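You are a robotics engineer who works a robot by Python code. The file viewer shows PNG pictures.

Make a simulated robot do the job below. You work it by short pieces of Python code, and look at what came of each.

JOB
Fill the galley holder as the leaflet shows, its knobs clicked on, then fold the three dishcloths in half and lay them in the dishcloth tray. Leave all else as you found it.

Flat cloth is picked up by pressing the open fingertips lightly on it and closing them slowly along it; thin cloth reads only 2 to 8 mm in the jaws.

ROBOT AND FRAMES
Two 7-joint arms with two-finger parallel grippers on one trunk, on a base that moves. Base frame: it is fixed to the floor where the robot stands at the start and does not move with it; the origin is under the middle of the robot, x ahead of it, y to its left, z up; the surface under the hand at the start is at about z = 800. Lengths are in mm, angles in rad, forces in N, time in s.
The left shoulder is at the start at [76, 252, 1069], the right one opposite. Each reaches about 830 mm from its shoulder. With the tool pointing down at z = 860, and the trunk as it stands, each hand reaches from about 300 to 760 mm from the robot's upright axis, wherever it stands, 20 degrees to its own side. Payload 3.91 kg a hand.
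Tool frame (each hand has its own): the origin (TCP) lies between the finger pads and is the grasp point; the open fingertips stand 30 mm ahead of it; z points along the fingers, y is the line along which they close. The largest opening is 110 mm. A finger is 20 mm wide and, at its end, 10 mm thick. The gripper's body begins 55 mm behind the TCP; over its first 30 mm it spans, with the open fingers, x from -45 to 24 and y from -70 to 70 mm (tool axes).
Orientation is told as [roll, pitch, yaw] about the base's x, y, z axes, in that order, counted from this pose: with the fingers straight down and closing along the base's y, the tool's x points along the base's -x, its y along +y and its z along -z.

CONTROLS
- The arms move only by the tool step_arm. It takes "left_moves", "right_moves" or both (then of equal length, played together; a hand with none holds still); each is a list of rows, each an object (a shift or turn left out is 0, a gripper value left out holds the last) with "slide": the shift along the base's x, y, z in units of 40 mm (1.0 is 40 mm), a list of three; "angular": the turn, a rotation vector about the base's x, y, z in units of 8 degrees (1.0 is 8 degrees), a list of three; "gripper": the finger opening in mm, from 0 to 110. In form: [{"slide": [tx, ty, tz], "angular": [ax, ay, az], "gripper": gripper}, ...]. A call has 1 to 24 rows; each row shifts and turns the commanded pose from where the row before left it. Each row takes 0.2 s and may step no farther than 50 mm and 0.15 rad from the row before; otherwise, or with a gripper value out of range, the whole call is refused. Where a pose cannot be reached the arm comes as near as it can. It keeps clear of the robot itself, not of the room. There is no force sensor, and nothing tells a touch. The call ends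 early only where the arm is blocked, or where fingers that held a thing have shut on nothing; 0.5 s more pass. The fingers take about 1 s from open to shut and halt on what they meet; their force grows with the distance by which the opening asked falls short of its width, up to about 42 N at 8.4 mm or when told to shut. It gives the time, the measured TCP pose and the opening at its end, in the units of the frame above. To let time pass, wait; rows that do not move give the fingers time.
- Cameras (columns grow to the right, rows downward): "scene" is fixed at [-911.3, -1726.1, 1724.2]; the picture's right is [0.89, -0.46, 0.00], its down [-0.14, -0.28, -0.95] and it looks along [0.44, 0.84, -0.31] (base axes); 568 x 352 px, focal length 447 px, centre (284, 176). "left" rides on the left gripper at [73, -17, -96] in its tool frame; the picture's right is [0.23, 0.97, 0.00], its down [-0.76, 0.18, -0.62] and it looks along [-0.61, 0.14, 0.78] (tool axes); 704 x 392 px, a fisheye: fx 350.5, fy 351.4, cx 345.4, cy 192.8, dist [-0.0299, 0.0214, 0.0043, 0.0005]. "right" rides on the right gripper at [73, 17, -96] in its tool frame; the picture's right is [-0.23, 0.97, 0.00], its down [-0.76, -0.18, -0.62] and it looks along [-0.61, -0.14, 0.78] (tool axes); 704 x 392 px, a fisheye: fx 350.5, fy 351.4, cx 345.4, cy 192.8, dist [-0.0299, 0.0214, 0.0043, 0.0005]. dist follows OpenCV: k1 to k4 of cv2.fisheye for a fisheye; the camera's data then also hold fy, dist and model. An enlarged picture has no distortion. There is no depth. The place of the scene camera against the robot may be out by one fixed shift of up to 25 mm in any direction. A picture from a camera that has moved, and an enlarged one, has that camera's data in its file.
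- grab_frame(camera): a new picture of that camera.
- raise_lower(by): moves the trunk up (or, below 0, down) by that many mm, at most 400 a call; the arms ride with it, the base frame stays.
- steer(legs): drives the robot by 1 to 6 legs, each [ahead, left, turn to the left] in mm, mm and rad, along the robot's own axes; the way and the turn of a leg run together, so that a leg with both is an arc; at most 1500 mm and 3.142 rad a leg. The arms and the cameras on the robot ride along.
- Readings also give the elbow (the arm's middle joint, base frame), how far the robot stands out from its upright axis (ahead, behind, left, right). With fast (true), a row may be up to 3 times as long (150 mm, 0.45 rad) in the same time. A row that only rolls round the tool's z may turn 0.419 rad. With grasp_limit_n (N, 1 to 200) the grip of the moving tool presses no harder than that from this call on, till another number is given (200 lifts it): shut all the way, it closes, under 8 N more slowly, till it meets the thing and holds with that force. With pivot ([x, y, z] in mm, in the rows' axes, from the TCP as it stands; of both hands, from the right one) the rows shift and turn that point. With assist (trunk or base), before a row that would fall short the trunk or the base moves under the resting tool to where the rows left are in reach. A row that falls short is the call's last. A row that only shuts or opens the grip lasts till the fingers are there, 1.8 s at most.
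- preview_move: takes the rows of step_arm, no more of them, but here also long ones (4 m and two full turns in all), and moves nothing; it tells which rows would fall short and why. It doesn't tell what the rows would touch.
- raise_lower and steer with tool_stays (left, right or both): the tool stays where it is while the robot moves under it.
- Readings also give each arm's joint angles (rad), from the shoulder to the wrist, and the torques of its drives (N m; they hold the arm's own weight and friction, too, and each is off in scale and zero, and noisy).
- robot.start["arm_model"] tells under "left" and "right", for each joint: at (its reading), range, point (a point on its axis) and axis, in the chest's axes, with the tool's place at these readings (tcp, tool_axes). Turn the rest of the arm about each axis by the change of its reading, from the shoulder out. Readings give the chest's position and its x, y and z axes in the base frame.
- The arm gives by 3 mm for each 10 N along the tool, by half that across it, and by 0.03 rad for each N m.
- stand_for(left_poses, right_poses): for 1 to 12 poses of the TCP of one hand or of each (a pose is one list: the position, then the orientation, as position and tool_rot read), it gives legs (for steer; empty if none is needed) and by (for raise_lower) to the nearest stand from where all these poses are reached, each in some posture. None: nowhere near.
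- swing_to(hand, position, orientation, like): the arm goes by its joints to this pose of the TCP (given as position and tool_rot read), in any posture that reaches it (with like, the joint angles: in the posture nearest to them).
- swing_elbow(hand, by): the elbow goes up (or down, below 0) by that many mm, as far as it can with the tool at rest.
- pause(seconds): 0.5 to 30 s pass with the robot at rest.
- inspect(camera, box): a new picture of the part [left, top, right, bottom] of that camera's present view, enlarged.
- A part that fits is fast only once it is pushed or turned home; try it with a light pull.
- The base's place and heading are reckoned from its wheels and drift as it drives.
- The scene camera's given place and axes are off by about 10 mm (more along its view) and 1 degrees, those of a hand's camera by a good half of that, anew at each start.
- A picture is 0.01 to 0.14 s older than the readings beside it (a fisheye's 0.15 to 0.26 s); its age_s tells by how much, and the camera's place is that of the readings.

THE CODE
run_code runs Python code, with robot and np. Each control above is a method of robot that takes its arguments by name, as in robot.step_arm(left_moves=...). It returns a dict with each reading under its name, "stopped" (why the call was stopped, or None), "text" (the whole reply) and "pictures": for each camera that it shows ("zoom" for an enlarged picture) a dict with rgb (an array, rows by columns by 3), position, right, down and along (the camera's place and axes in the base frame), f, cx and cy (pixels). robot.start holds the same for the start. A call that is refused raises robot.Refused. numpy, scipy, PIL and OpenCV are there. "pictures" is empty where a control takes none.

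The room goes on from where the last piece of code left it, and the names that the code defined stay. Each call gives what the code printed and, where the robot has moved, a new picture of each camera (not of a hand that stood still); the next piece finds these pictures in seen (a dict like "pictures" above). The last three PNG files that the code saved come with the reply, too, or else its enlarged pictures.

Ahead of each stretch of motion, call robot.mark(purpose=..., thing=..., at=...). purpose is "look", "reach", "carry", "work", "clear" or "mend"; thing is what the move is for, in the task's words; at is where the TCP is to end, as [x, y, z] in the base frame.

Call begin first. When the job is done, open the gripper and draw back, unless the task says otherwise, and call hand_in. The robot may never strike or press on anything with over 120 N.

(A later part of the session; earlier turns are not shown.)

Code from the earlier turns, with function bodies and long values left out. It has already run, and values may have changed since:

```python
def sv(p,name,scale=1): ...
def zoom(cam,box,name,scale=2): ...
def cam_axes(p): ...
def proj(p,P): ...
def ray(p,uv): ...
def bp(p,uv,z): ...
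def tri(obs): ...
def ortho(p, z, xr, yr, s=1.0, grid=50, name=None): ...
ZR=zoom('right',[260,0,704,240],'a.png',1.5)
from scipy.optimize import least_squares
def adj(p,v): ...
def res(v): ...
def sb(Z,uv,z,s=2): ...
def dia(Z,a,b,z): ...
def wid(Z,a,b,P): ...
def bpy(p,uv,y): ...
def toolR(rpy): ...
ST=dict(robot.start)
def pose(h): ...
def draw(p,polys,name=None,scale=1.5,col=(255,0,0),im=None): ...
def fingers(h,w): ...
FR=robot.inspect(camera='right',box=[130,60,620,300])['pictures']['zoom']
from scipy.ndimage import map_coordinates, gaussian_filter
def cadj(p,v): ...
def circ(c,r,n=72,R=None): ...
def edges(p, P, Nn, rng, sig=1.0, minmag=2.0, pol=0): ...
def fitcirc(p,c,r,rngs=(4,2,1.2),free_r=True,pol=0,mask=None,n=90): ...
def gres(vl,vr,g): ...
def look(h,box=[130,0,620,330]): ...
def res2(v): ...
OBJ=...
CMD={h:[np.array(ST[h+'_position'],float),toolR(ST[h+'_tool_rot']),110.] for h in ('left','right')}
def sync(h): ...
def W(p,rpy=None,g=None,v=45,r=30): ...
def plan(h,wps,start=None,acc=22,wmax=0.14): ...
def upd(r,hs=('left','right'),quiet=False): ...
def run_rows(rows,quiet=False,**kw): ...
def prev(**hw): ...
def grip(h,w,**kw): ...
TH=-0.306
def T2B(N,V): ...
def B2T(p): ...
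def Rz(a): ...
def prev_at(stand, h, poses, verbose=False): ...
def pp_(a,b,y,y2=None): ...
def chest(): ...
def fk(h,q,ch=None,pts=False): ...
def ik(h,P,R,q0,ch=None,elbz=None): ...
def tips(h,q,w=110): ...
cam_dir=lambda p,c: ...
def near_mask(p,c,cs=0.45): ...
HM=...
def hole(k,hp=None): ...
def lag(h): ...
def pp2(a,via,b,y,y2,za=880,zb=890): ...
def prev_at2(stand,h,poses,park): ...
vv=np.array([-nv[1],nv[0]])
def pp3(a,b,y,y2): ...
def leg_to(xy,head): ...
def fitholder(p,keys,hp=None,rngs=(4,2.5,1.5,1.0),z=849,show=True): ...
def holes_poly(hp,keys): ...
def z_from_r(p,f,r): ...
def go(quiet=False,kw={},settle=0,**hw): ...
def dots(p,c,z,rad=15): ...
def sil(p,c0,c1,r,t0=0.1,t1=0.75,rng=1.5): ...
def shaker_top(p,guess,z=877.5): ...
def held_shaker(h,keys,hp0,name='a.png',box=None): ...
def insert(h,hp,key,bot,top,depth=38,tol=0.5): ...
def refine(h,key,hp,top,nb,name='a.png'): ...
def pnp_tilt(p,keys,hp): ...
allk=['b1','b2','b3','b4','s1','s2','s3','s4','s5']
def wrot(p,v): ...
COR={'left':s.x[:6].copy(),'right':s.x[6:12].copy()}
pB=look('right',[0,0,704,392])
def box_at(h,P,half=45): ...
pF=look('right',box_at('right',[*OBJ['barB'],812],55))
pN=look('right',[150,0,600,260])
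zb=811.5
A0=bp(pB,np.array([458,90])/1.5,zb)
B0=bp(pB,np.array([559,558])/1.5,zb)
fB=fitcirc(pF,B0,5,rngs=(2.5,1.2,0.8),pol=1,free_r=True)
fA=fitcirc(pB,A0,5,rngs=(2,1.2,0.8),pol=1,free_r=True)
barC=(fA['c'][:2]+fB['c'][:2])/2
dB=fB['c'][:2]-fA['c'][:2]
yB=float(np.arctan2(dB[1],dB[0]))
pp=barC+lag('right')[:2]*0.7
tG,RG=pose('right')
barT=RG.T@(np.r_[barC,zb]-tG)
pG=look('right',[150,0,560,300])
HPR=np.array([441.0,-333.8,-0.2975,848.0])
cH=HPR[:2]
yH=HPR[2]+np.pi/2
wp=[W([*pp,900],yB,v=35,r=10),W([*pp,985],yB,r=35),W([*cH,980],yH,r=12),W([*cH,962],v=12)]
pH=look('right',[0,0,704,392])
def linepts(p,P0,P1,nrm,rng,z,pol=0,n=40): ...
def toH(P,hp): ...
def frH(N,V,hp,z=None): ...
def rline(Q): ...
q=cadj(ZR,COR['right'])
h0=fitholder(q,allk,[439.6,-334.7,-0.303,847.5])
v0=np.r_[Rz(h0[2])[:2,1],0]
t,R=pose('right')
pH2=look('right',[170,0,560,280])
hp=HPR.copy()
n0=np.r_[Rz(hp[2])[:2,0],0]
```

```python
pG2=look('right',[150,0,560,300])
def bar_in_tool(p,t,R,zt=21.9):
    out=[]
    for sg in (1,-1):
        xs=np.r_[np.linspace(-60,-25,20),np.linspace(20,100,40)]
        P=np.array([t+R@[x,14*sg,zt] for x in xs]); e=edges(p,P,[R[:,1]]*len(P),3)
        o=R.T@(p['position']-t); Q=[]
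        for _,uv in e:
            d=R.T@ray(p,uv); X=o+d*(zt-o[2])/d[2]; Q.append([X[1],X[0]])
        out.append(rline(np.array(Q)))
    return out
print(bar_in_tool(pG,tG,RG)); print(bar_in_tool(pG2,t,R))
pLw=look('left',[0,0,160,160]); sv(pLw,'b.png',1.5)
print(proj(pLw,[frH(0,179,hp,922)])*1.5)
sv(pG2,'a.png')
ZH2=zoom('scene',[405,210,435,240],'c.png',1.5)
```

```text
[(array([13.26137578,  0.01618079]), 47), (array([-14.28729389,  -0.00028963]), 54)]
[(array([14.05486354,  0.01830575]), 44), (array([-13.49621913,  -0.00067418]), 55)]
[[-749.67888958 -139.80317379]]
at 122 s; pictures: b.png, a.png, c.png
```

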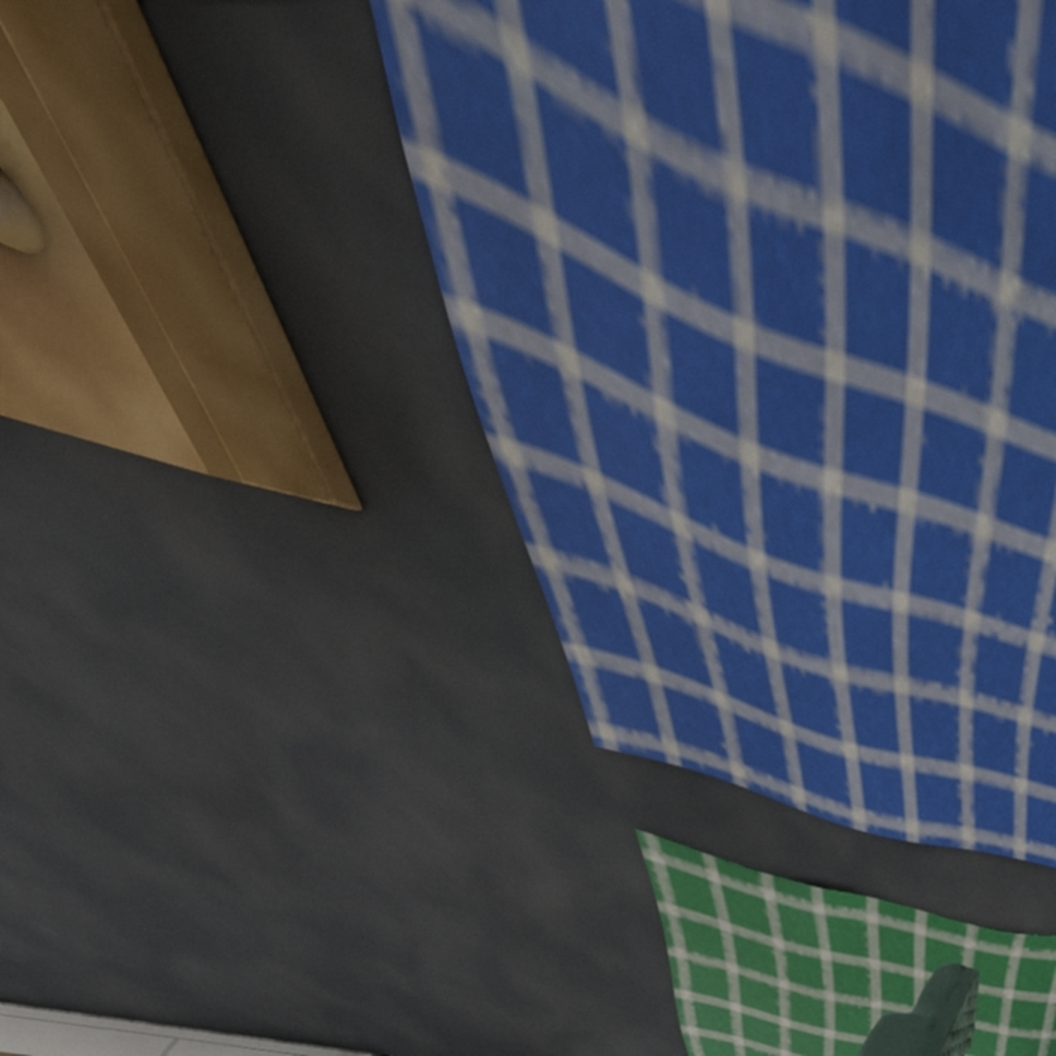

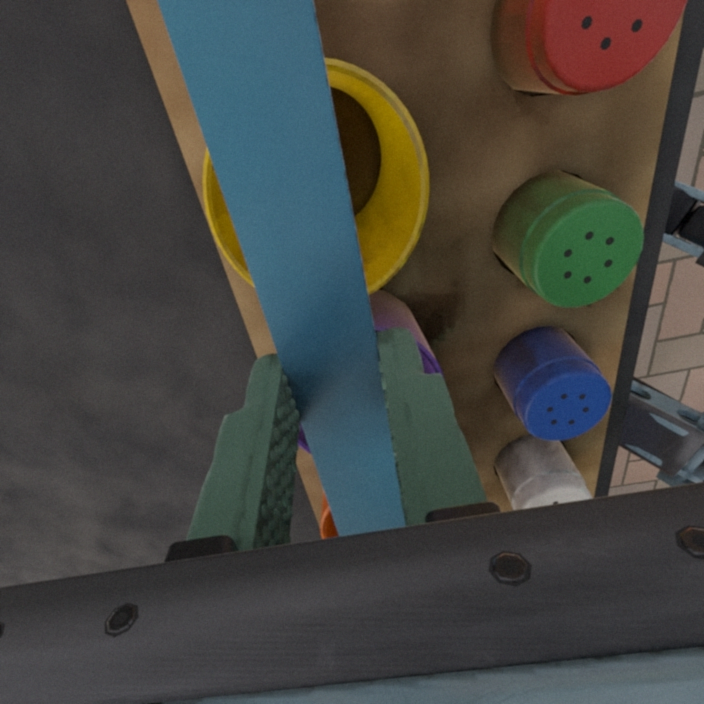

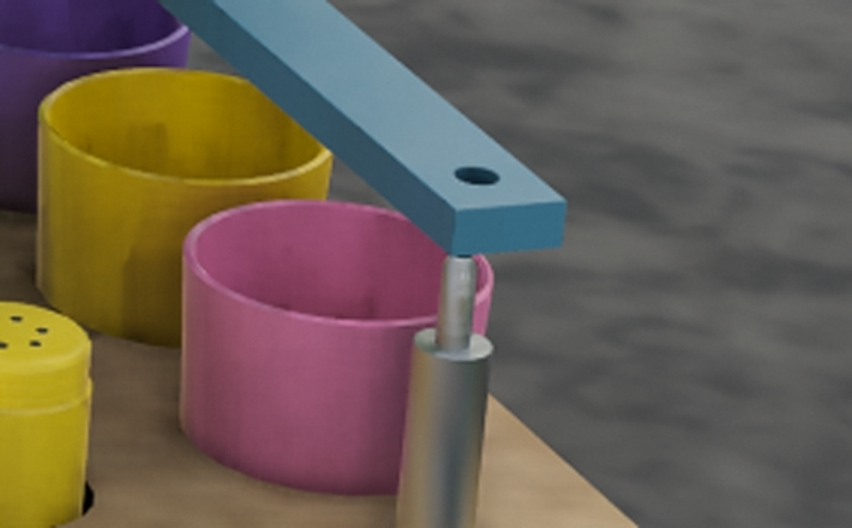

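```python
def bar_edges(p,z,hp):
    Vs=np.r_[np.arange(-130,-14,8),np.arange(28,70,8)]; out=[]
    im=gaussian_filter(np.asarray(p['rgb']).astype(float),(0.7,0.7,0))
    for V in Vs:
        Ns=np.arange(-22,22,0.05); P=np.array([frH(N,V,hp,z) for N in Ns]); uv=proj(p,P)
        if uv.min()<1 or uv.max()>702: continue
        c=np.stack([map_coordinates(im[...,k],[uv[:,1]-.5,uv[:,0]-.5],order=1) for k in range(3)],1)
        ref=np.median(c[np.abs(Ns)<8],0); d=np.linalg.norm(c-ref,axis=1); m=len(Ns)//2
        a=m
        while a>0 and d[a]<30: a-=1
        b=m
        while b<len(Ns)-1 and d[b]<30: b+=1
        out.append((V,Ns[a],Ns[b]))
    return np.array(out)
for p in (pH,pH2):
    E=bar_edges(p,t[2]-21.9,hp); print(np.round(np.c_[E,E[:,2]-E[:,1],(E[:,1]+E[:,2])/2],1).T)
hb=np.r_[barC,yB-np.pi/2,811.5]
for p in (pG,pN):
    E=bar_edges(p,811.5,hb); print(np.round(np.c_[E,E[:,2]-E[:,1],(E[:,1]+E[:,2])/2],1).T)
pz=look('right',[300,0,400,100]); sv(pz,'a.png')
```

```text
[[-130.  -122.  -114.  -106.   -98.   -90.   -82.   -74.   -66.   -58.
   -50.   -42.   -34.   -26.   -18.    28.    36.    44.    52.    60.
    68. ]
 [ -13.9  -13.8  -13.9  -13.8  -13.9  -14.1  -13.9  -13.6  -14.   -13.8
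   -14.   -13.8  -13.7  -13.8  -14.8  -13.9  -12.9  -13.1  -13.2  -12.5
   -12.8]
 [  14.1   14.2   14.1   14.    13.6   13.8   13.7   13.6   13.3   13.6
    13.4   13.5   13.    12.9   12.7   12.9   13.    12.6   12.4   12.9
    13.9]
 [  28.    28.    28.    27.8   27.6   27.9   27.6   27.3   27.3   27.4
    27.4   27.3   26.7   26.7   27.6   26.8   25.9   25.7   25.6   25.4
    26.7]
 [   0.1    0.2    0.1    0.1   -0.2   -0.2   -0.1   -0.    -0.4   -0.1
    -0.3   -0.2   -0.3   -0.4   -1.1   -0.5    0.    -0.3   -0.4    0.2
     0.5]]
[[-74.  -66.  -58.  -50.  -42.  -34.  -26.  -18.   28.   36.   44.   52.
   60.   68. ]
 [-14.1 -14.1 -14.2 -14.1 -13.9 -13.8 -14.2 -14.6 -13.4 -13.2 -13.  -12.7
  -12.5 -13.1]
 [ 14.   13.8  13.9  13.8  13.8  13.6  12.6  12.4  13.4  13.4  13.1  13.1
   13.4  14. ]
 [ 28.1  27.9  28.1  27.9  27.7  27.5  26.8  27.   26.8  26.7  26.1  25.9
   25.9  27.1]
 [ -0.1  -0.2  -0.1  -0.2  -0.1  -0.1  -0.8  -1.1   0.    0.1   0.1   0.2
    0.4   0.4]]
[[-74.  -66.  -58.  -50.  -42.  -34.  -26.  -18.   28.   36.   44.   52.
   60.   68. ]
 [-15.1 -15.2 -15.2 -15.4 -15.2 -15.2 -15.3 -15.2 -14.1 -13.9 -13.8 -13.5
  -13.4 -13.2]
 [ 13.   13.   13.   12.9  13.   13.1  13.1  13.1  12.9  12.7  12.8  12.7
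   12.6  12.8]
 [ 28.1  28.2  28.3  28.3  28.2  28.3  28.4  28.3  27.   26.6  26.6  26.2
   26.   26. ]
 [ -1.1  -1.1  -1.1  -1.2  -1.1  -1.1  -1.1  -1.   -0.6  -0.6  -0.5  -0.4
   -0.4  -0.2]]
[[-114.  -106.   -98.   -90.   -82.   -74.   -66.   -58.   -50.   -42.
   -34.   -26.   -18.    28.    36.    44.    52.    60.    68. ]
 [ -13.8  -13.7  -13.7  -13.8  -13.7  -13.7  -13.8  -13.8  -13.8  -13.7
   -13.8  -13.8  -13.8  -13.9  -13.8  -13.8  -13.7  -13.8  -13.7]
 [  13.8   13.9   13.8   13.8   13.8   13.8   13.8   13.8   13.7   13.8
    13.8   13.6   13.7   13.6   13.6   13.5   13.5   13.6   13.6]
 [  27.6   27.6   27.5   27.6   27.5   27.5   27.6   27.6   27.5   27.5
    27.6   27.4   27.5   27.5   27.4   27.4   27.3   27.4   27.3]
 [   0.     0.1    0.    -0.     0.     0.    -0.    -0.    -0.1    0.
     0.    -0.1   -0.1   -0.2   -0.1   -0.2   -0.1   -0.1   -0. ]]
at 122 s; pictures: a.png
```

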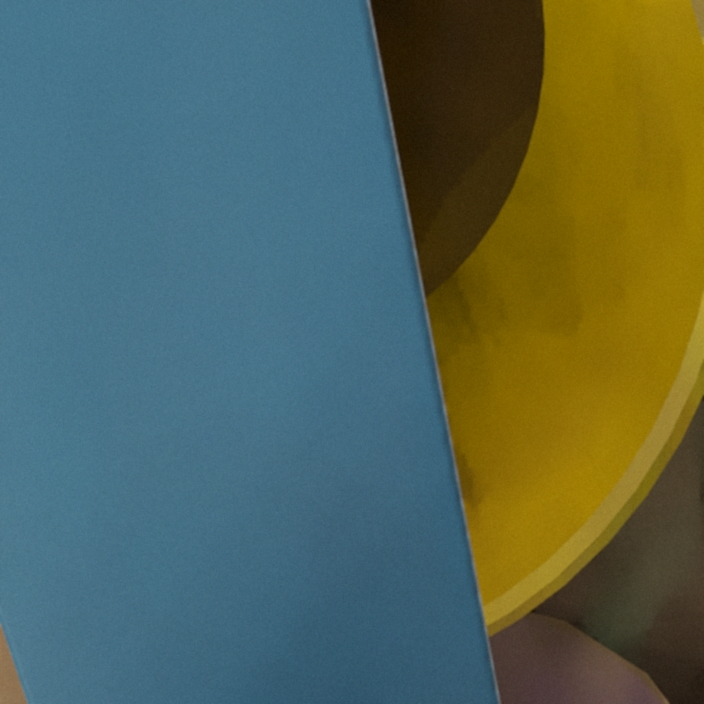

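```python
hp=HPR.copy(); hp[:2]=frH(-2,-1,HPR)[:2]
pz=look('right',[420,0,580,240]); pl=[]
for k,p in (('s1',pz),('s2',pz),('s3',pz),('s4',pH2),('s5',pH)):
    c=np.r_[hole(k,hp),848]
    g=fitcirc(p,c,21.25,mask=near_mask(p,c,0.35),free_r=False,rngs=(2,1.2,0.8),n=180)
    if g: print(k,np.round(toH(g['c'],HPR)-HM[k],2),g['n']); pl.append(circ(g['c'],21.25))
draw(pz,pl,'a.png')
for k in ('b3','b4'):
    g=fitcirc(pH,[*hole(k,hp),893.5],36.5,free_r=False,rngs=(2.5,1.2,0.8),mask=lambda P:toH(P,hp)[:,0]<-20,n=180); print(k,np.round(toH(g['c'],HPR)-HM[k],2),g['n'])
print('tcp',toH(t,HPR),'cam',pz['position'],pH['position'],ST['right_tool_rot'])
```

```text
s1 [[-0.13 -1.21]] 33
s2 [[-1.16 -2.33]] 66
s3 [[-1.47 -2.02]] 66
s4 [[-1.63 -1.79]] 36
s5 [[-1.84 -1.92]] 58
b3 [[-3.59 -0.52]] 24
b4 [[-3.74 -1.92]] 54
tcp [[0.32380273 0.30846684]] cam [ 405.40340214 -398.6793624  1057.68331675] [ 405.40340214 -398.6793624  1057.68331675] [0.0, 0.002, 1.276]
at 122 s; pictures: a.png
```

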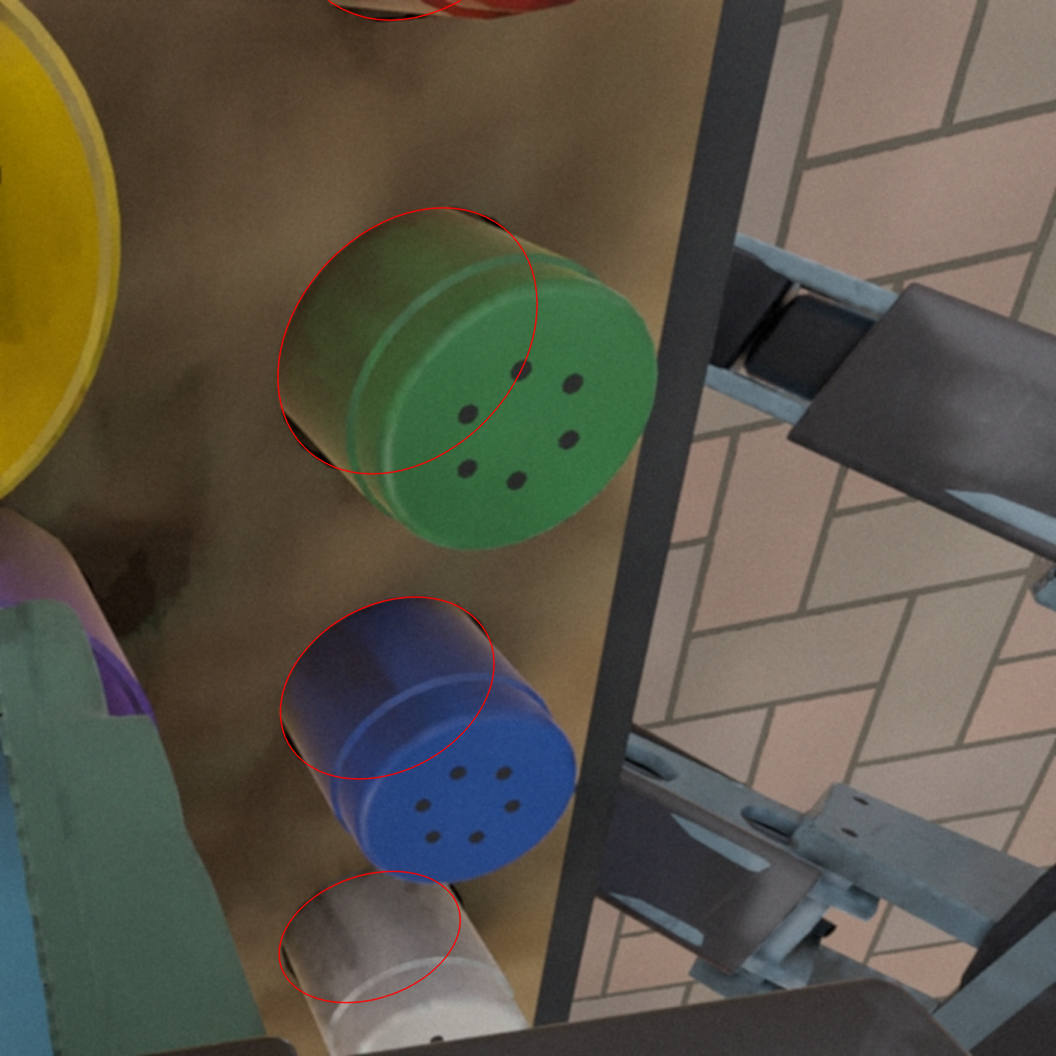

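```python
t0,R0_=pose('right'); sh=Rz(HPR[2])[:2,:2]@np.array([-1.7,-2.3]); want=t0[:2]+sh
c=CMD['right'][0].copy(); tg=c[:2]+sh; Rn=Rz(-0.004)@CMD['right'][1]
go(right=[W([*tg,c[2]-3],Rn,v=3)])
e=want-pose('right')[0][:2]; print('residual',e)
tg=tg+e*0.8
go(right=[W([*tg,c[2]-4.5],v=2,r=0),W([*tg,c[2]-15],v=3.5)],settle=1)
print(want-pose('right')[0][:2])
ZH3=zoom('scene',[405,210,435,240],'c.png',1.5)
pG3=look('right',[150,0,560,300]); t,R=pose('right'); sv(pG3,'a.png')
print(bar_in_tool(pG3,t,R),ST['right_joint torques'])
```

```text
t 123.1 right [439.3, -336.1, 958.5] [0.0, 0.002, 1.274] w 27.0 q [2.187, 0.431, -1.401, 1.922, 1.691, -1.735, -0.553]  
residual [-0.19952409  0.79935631]
t 124.3 right [439.2, -334.8, 946.5] [0.0, 0.002, 1.274] w 27.0 q [2.166, 0.433, -1.415, 1.934, 1.667, -1.721, -0.548]  
[-0.09952409 -0.50064369]
[(array([14.33016658,  0.01759456]), 45), (array([-13.23508664,  -0.00067254]), 54)] [17.12, -0.55, 8.44, -0.65, 0.04, -0.1, -0.01]
at 124 s; pictures: scene, right, c.png, a.png
```

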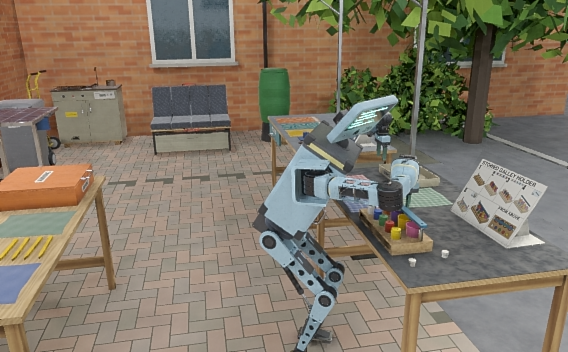

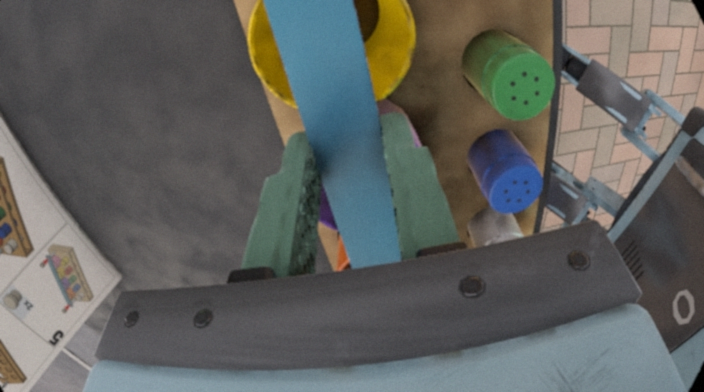

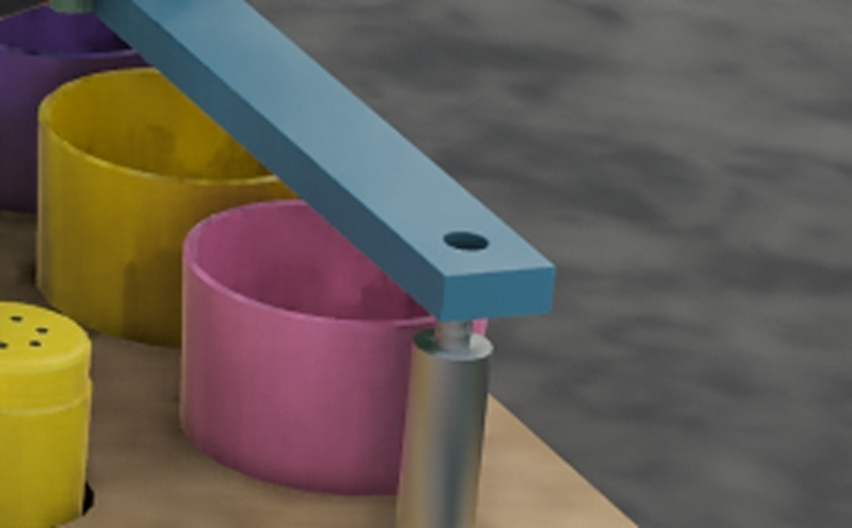

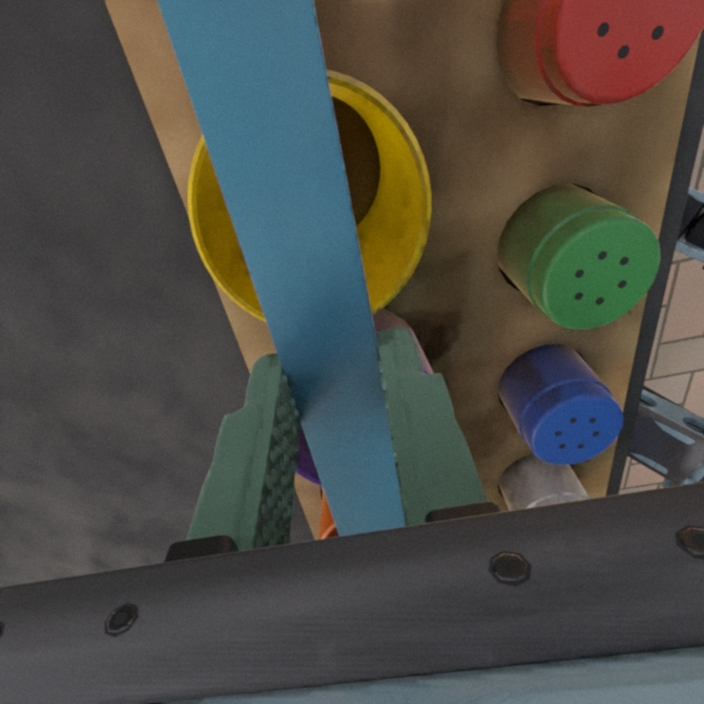

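```python
c=CMD['right'][0].copy()
go(right=[W([c[0],c[1],c[2]-15],v=6)],settle=1)
ZH4=zoom('scene',[405,210,435,240],'c.png',1.5)
robot.mark(purpose='clear',thing='bar',at=[float(c[0]),float(c[1]),975])
grip('right',50,quiet=True)
# knob k1 goes to the left post, k2 to the right post
for th in (0,0.6,1.57):
    Y=TH+th
    prev(right=[W([c[0],c[1],975],r=20),W([*OBJ['k1'],930],Y),W([*OBJ['k1'],836]),W([*OBJ['k1'],985]),W([*hole('pL',HPR),975]),W([*hole('pL',HPR),935]),W([*hole('pL',HPR),975])])
```

```text
t 125.3 right [438.9, -335.3, 931.8] [0.0, 0.005, 1.274] w 27.0 q [2.142, 0.435, -1.433, 1.941, 1.635, -1.705, -0.548]  
{'right': 28} every row is in reach
{'right': 24} every row is in reach
{'right': 23} every row is in reach
at 126 s; pictures: scene, right, c.png
```

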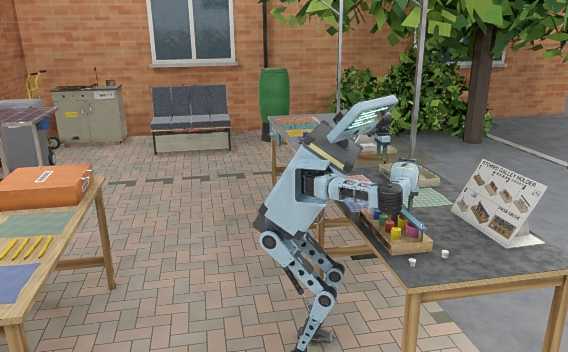

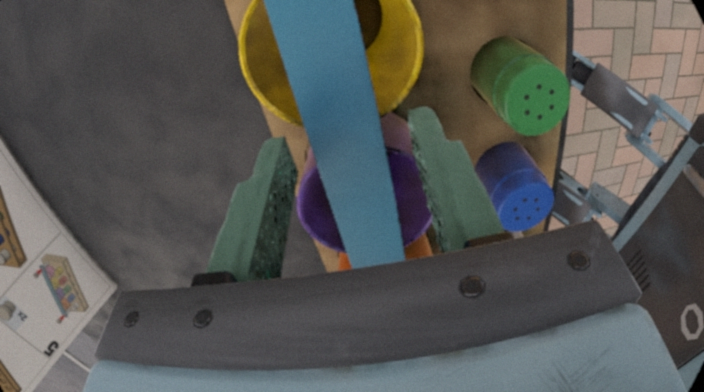

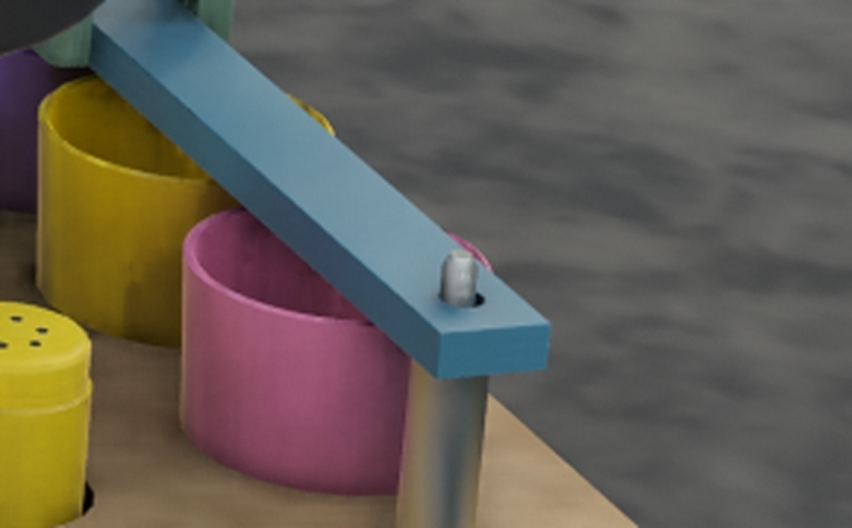

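```python
YK=TH+0.2; pp=OBJ['k1']
robot.mark(purpose='reach',thing='knob',at=[float(pp[0]),float(pp[1]),838])
wp=[W([c[0],c[1],978],CMD['right'][1],r=25),W([*(pp+vv*25),965],YK,r=40),W([*pp,890])]
prev(right=wp+[W([*pp,837])])
go(right=wp,settle=2)
p1=look('right',[260,20,440,200])
g=fitcirc(p1,[*pp,821.5],13.9,rngs=(4,2,1.2),pol=-1); print(g['c'],g['r'],g['n'])
b=fitcirc(p1,[*g['c'][:2],800],11,mask=near_mask(p1,g['c'],0.5),rngs=(2.5,1.2),pol=-1,free_r=False,n=180); print(b['c'],b['r'],b['n'])
draw(p1,[circ(g['c'],g['r']),circ(b['c'],11)],'a.png')
ZH4=zoom('scene',[360,190,450,250],'c.png',2)
```

```text
{'right': 16} every row is in reach
t 129.6 right [437.0, -594.4, 889.3] [0.0, -0.002, -0.108] w 50.0 q [2.094, 0.62, -1.484, 1.311, 1.527, -1.628, 0.012]  
[ 438.89487465 -594.63245406  821.5       ] 14.130155801296441 76
[ 438.1306744 -594.4371344  800.       ] 11 63
at 130 s; pictures: scene, right, a.png, c.png
```

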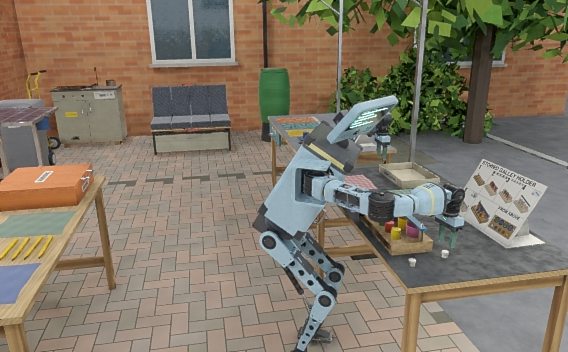

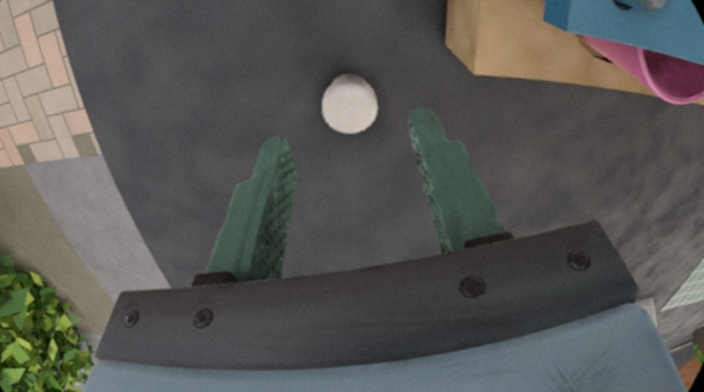

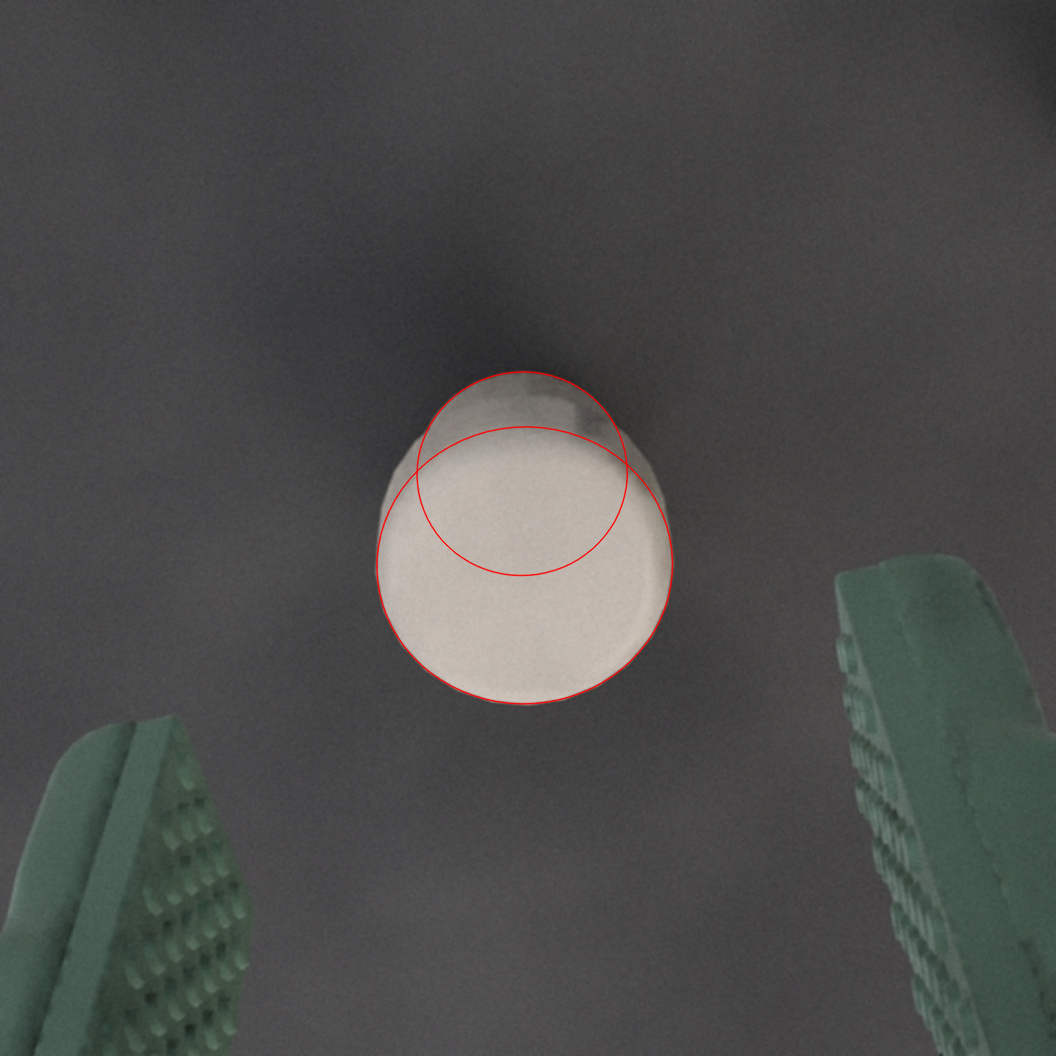

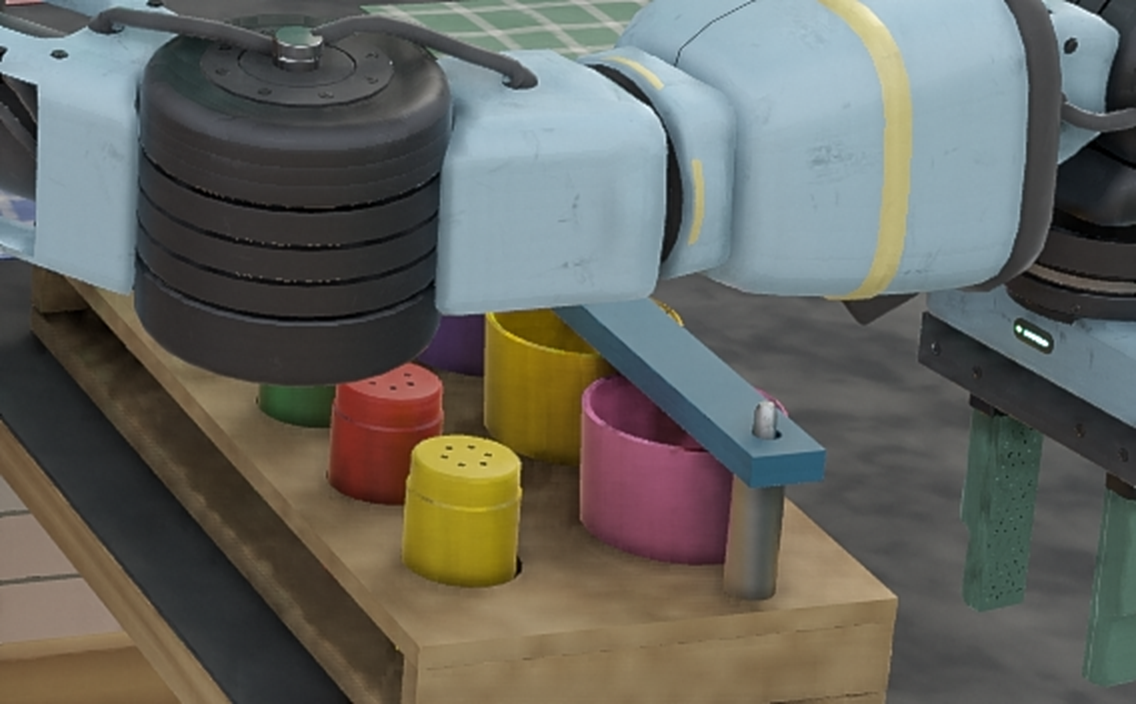

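```python
print(ST['right_elbow'])
kc=np.array([438.4,-594.5]); pp=kc+lag('right')[:2]*0.7
go(right=[W([*pp,860],v=25,r=0),W([*pp,837],v=14)],settle=1)
grip('right',0,grasp_limit_n=200)
pk0=look('right',[270,60,430,220]); tk,Rk=pose('right')
g=fitcirc(pk0,[*kc,822],14,rngs=(2,1.2),pol=-1); print(g['c'],g['r'],g['n'])
b=fitcirc(pk0,[*kc,800],11,mask=near_mask(pk0,g['c'],0.55),rngs=(2,1.2),pol=-1,free_r=False,n=180); print(b['c'],b['r'],b['n'])
draw(pk0,[circ(g['c'],g['r']),circ(b['c'],11)],'a.png')
HM['pL']=(0,178.8); HM['pR']=(0,-178.8)
pl_=hole('pL',HPR)+[-1,0]
robot.mark(purpose='carry',thing='knob',at=[*map(float,pl_),947])
wp=[W([*pp,900],v=35,r=5),W([*pp,992],r=40),W([*pl_,990])]
prev(right=wp+[W([*pl_,940])])
go(right=wp,settle=2)
p2=look('right',[270,30,430,190]); sv(p2,'b.png',1.5)
```

```text
[133.8, -535.0, 1063.1]
t 130.8 right [438.9, -594.0, 836.4] [0.0, 0.0, -0.106] w 50.0 q [2.021, 0.611, -1.527, 1.295, 1.492, -1.531, 0.007]  
t 131.6 right [438.9, -593.9, 836.4] [0.0, -0.002, -0.106] w 26.0 q [2.019, 0.611, -1.525, 1.297, 1.491, -1.531, 0.007]  
[ 439.34419112 -594.43442377  822.        ] 14.280273602282122 67
[ 438.44765912 -594.08340813  800.        ] 11 61
{'right': 16} every row is in reach
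t 135.1 right [492.3, -163.4, 989.5] [0.002, 0.004, -0.107] w 26.0 q [2.323, -0.045, -1.41, 1.74, 1.794, -1.684, 1.136]
at 135 s; pictures: scene, right, a.png, b.png
```

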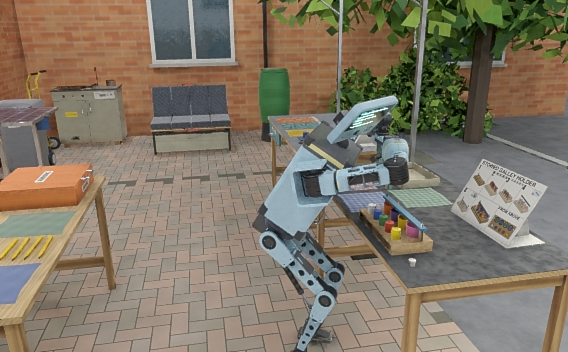

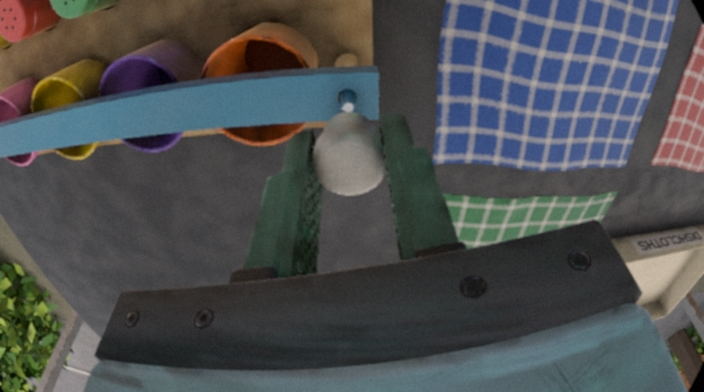

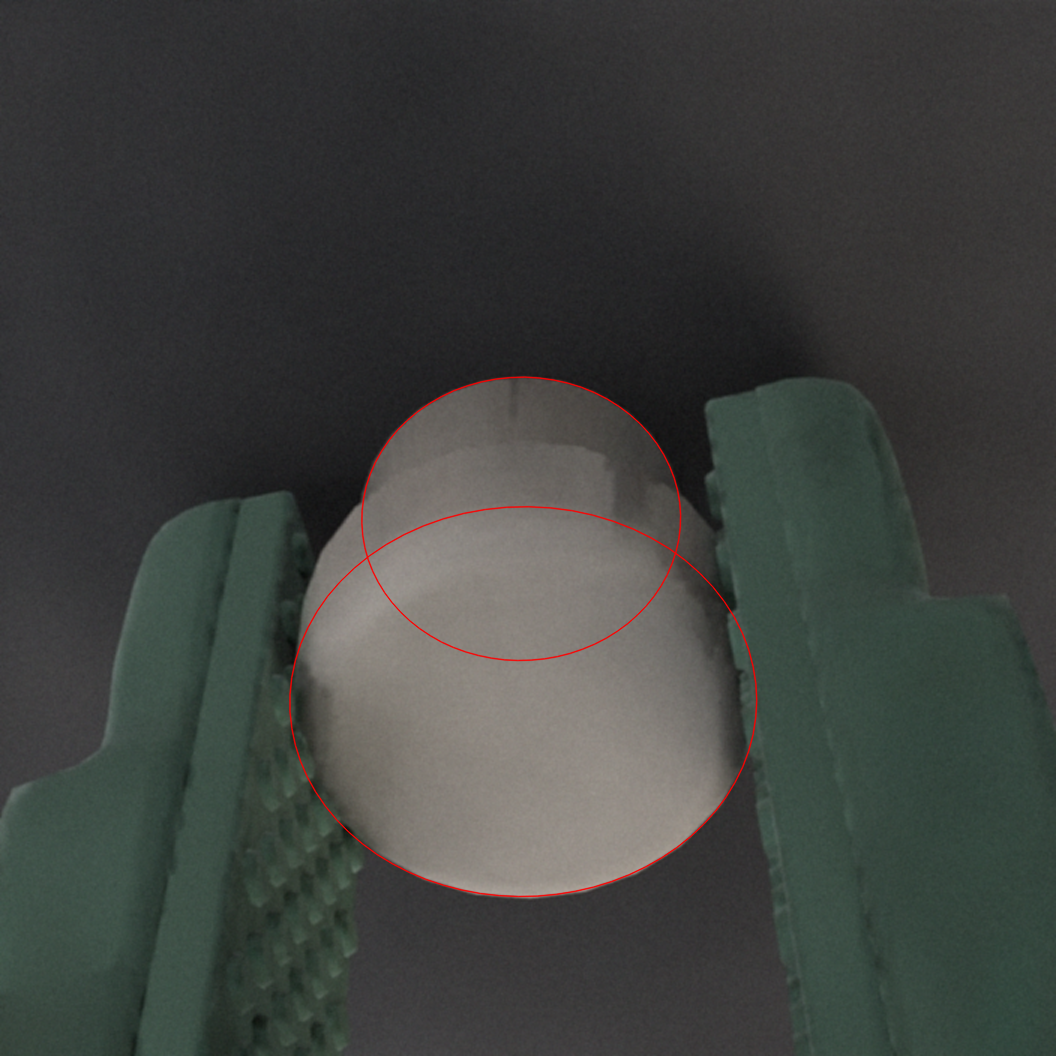

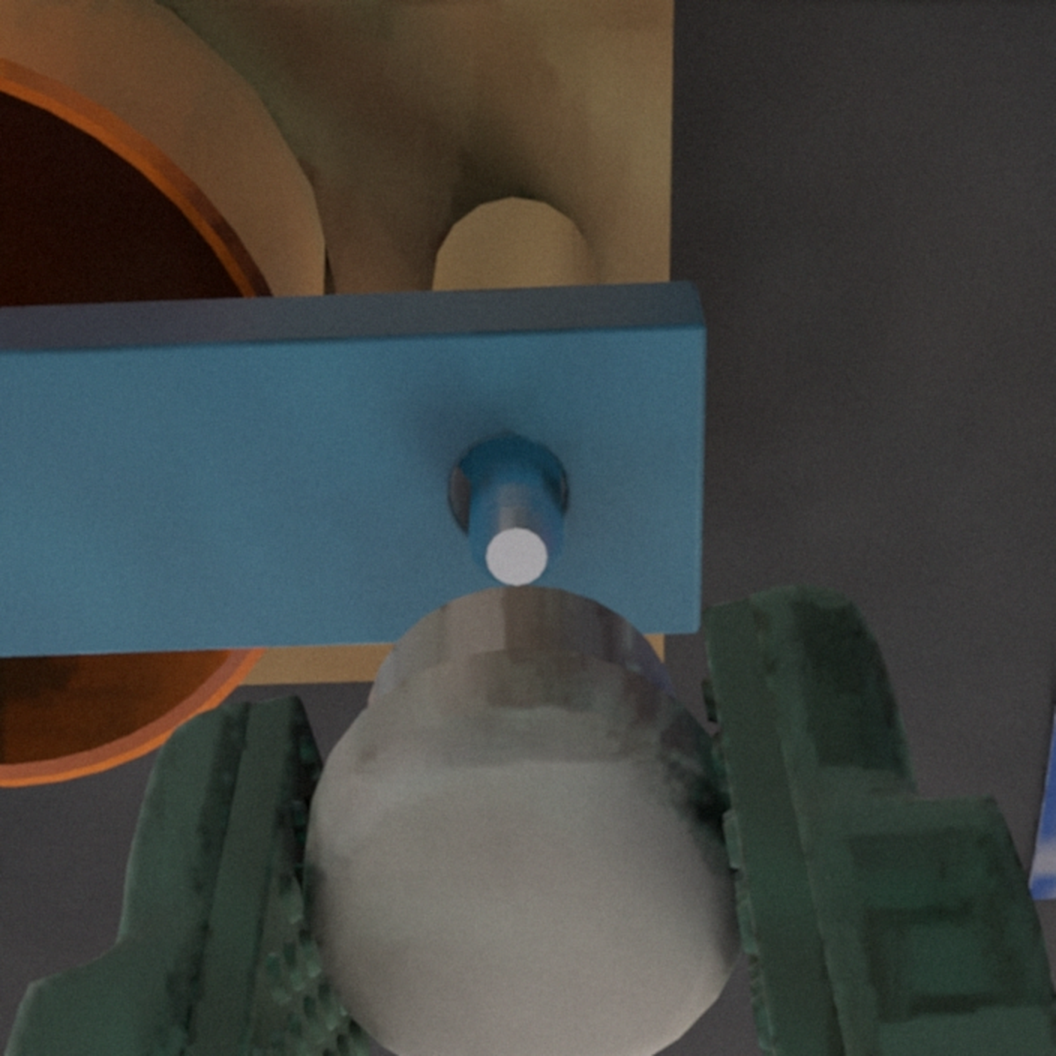

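```python
def knob_pin(p,key,hp,name='a.png'):
    t,R=pose('right'); c0=hole(key,hp)
    kb=t+R@KT
    b=fitcirc(p,kb,11,mask=near_mask(p,kb,0.6),rngs=(1.5,1.0,0.6),free_r=False,n=180)
    # bar top height from its width
    hh=hp.copy(); V=HM[key][1]; n0=np.r_[Rz(hp[2])[:2,0],0]; zt=910.
    v0,v1=(V-40,V-16) if V>0 else (V+16,V+40)
    A=toH(linepts(p,frH(-15,v0,hp,zt),frH(-15,v1,hp,zt),n0,2.2,zt),hp)[:,0]; B=toH(linepts(p,frH(13,v0,hp,zt),frH(13,v1,hp,zt),n0,3,zt),hp)[:,0]
    print('bar edges',np.median(A),np.median(B),np.std(A),np.std(B))
    base=fitcirc(p,[*c0,hp[3]],9,mask=near_mask(p,c0,0.5),rngs=(4,2,1.0),free_r=False,n=120)
    tip=fitcirc(p,[*base['c'][:2],922],2.4,rngs=(2,1.0,0.5),pol=-1,n=40)
    print('knob foot',np.round(b['c'],1),b['n'],'base',np.round(base['c'],1),base['n'],'tip',np.round(tip['c'],1),round(tip['r'],2),tip['n'],'tcp',t)
    draw(p,[circ(b['c'],11),circ(base['c'],9),circ(tip['c'],tip['r'])],name)
    return b['c'],base['c'],tip['c']
KT=Rk.T@(b['c']-tk); print(KT)
kf,base,tip=knob_pin(p2,'pL',HPR)
print([np.round(toH(bp(p2,np.array(u)/1.5,910),HPR),1) for u in [(704,326),(699,632),(508,487),(100,348),(100,652)]], np.round(toH(bp(p2,np.array((692,282))/1.5,898),HPR),1),np.round(toH(tip,HPR),1),np.round(toH(base,HPR),1),np.round(toH(bp(p2,np.array((600,682))/1.5,848),HPR),1),np.round(toH(bp(p2,np.array((671,100))/1.5,848),HPR),1))
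```

```text
[ 0.50319623 -0.23023711 36.39906641]
bar edges -14.780313599385963 12.904540467353801 0.03222748383505704 0.05139243064737131
knob foot [ 491.8 -163.3  953.1] 50 base [ 493.3 -163.6  848. ] 40 tip [ 492.6 -163.7  922. ] 2.52 40 tcp [ 492.3 -163.4  989.5]
[array([[-15. , 193.9]]), array([[ 12.8, 194.1]]), array([[ -1.7, 177.1]]), array([[-15.1, 143.3]]), array([[ 12.7, 139. ]])] [[-14.9 193.8]] [[ -0.5 177.8]] [[  0.1 178. ]] [[ 49.7 187.2]] [[-18.2 195.2]]
at 135 s; pictures: a.png
```

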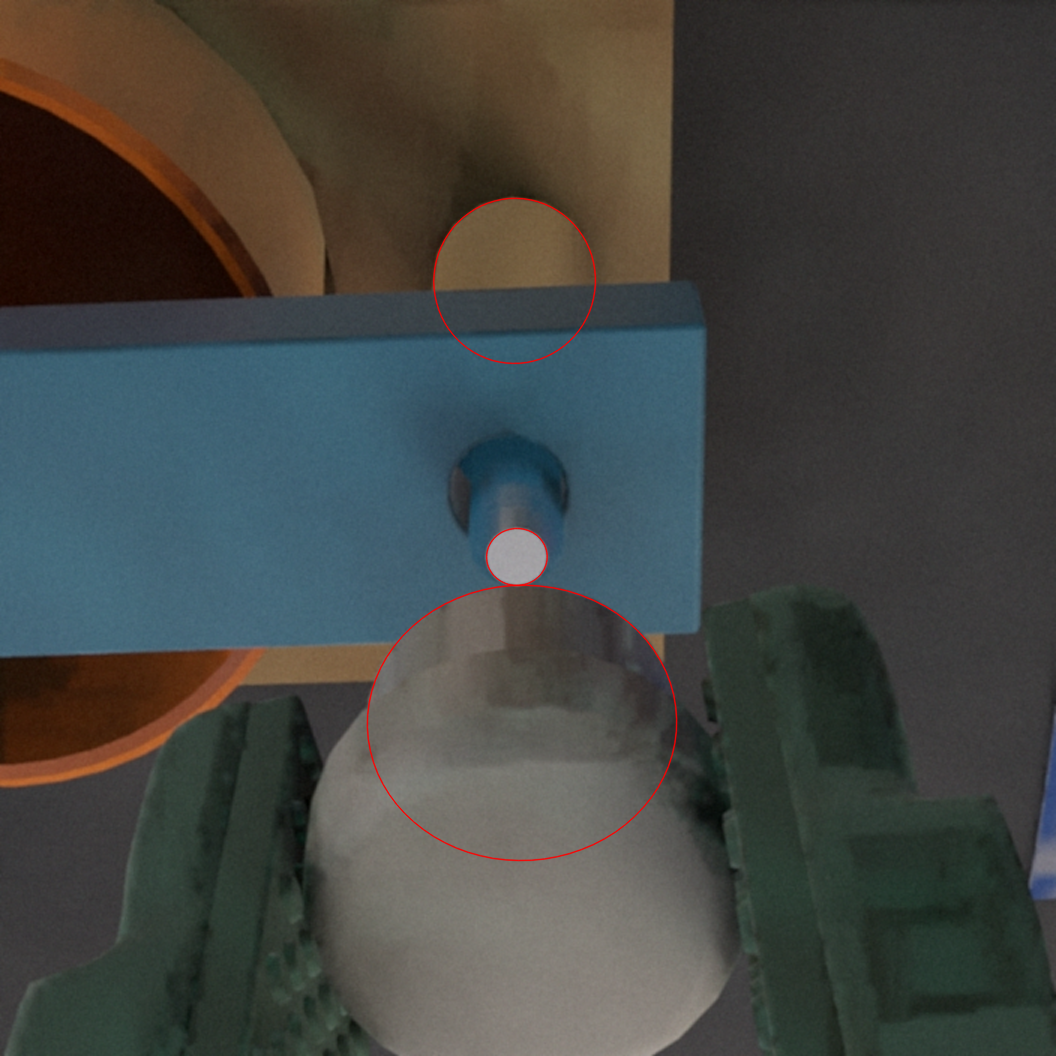

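```python
def knob_on(kf,pin):
    t0,_=pose('right'); c=CMD['right'][0].copy(); sh=pin[:2]-kf[:2]; want=t0[:2]+sh; tg=c[:2]+sh; dz=t0[2]-kf[2]
    go(right=[W([*tg,925+dz],v=14)],quiet=True)
    e=want-pose('right')[0][:2]; print('residual',np.round(e,2)); tg=tg+e*0.7
    robot.mark(purpose='work',thing='knob',at=[*map(float,tg),float(910+dz)])
    go(right=[W([*tg,923+dz],v=2,r=0),W([*tg,908+dz],v=4)],settle=1)
    print('foot z',round(pose('right')[0][2]-dz,1),'cmd',908,ST['right_joint torques'])
    return tg,dz
tg,dz=knob_on(kf+[0.3,0,0],tip+[0.2,0,0])
p3=look('right',[270,60,430,220]); sv(p3,'a.png')
ZK=zoom('scene',[372,180,402,215],'c.png',1.5)
```

```text
residual [-0.69 -0.12]
t 137.4 right [494.0, -164.0, 946.4] [0.003, -0.003, -0.106] w 26.0 q [2.253, -0.04, -1.477, 1.775, 1.712, -1.628, 1.147]  
foot z 910.0 cmd 908 [13.93, -1.49, 6.28, 0.06, 0.79, -0.22, 0.03]
at 137 s; pictures: scene, right, a.png, c.png
```

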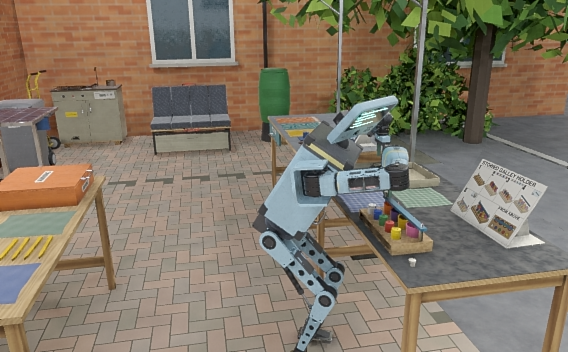

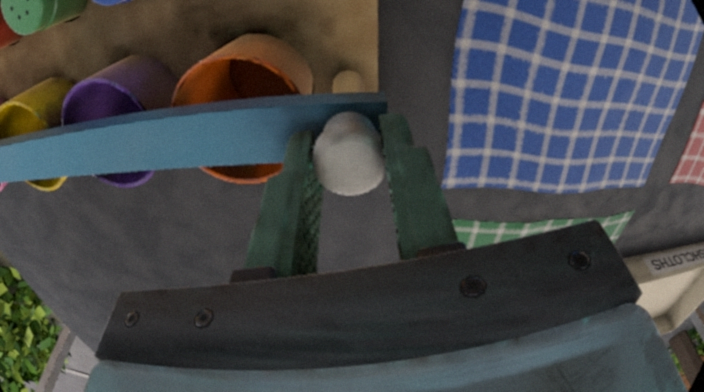

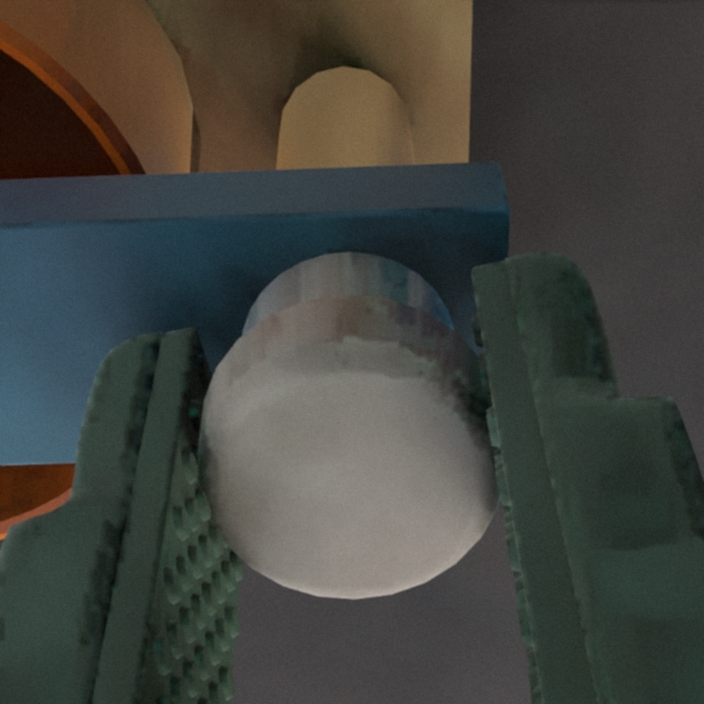

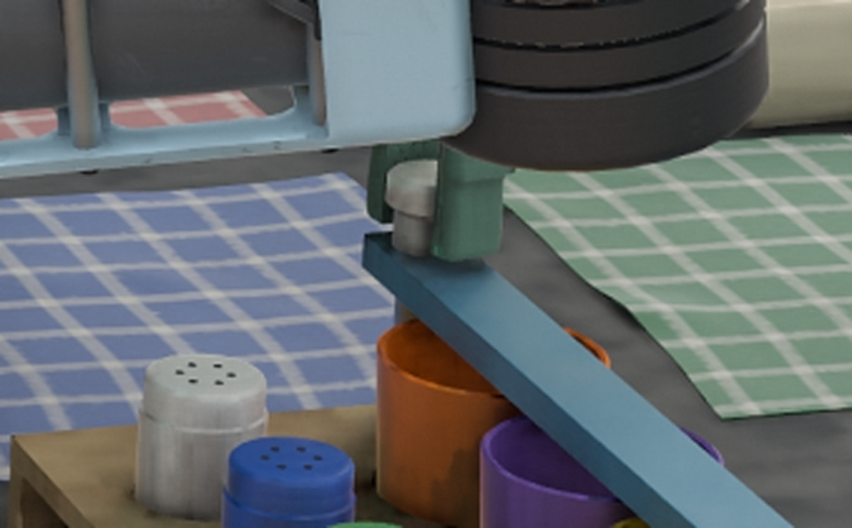

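```python
def force(h,tau0):
    q=np.array(ST[h+'_joint angles']); P,R,J=fk(h,q,pts=True)
    Jv=np.array([np.cross(a,(P-p)/1000) for p,a in J]); d=np.array(ST[h+'_joint torques'])-tau0
    return np.round(-np.linalg.lstsq(Jv,d,rcond=None)[0],1)
tau1=np.array(ST['right_joint torques'])
for zc in (904,900):
    go(right=[W([*tg,zc+dz],v=2.5)],quiet=True); print(zc,'foot z',round(pose('right')[0][2]-dz,1),ST['right_position'],ST['right_tool_rot'],ST['right_joint torques'],force('right',tau1))
p3b=look('right',[270,60,430,220]); sv(p3b,'a.png')
ZK=zoom('scene',[372,180,402,215],'c.png',1.5)
```

```text
904 foot z 910.0 [494.0, -163.9, 946.4] [0.003, -0.003, -0.106] [10.98, -1.91, 2.96, 0.08, 0.6, 0.13, -0.01] [-2.  -0.3 10.7]
900 foot z 910.0 [493.9, -164.0, 946.4] [0.003, -0.005, -0.106] [7.9, -1.46, -0.09, 0.52, 0.51, -0.26, -0.02] [-1.   1.3 20.1]
at 139 s; pictures: scene, a.png, c.png
```

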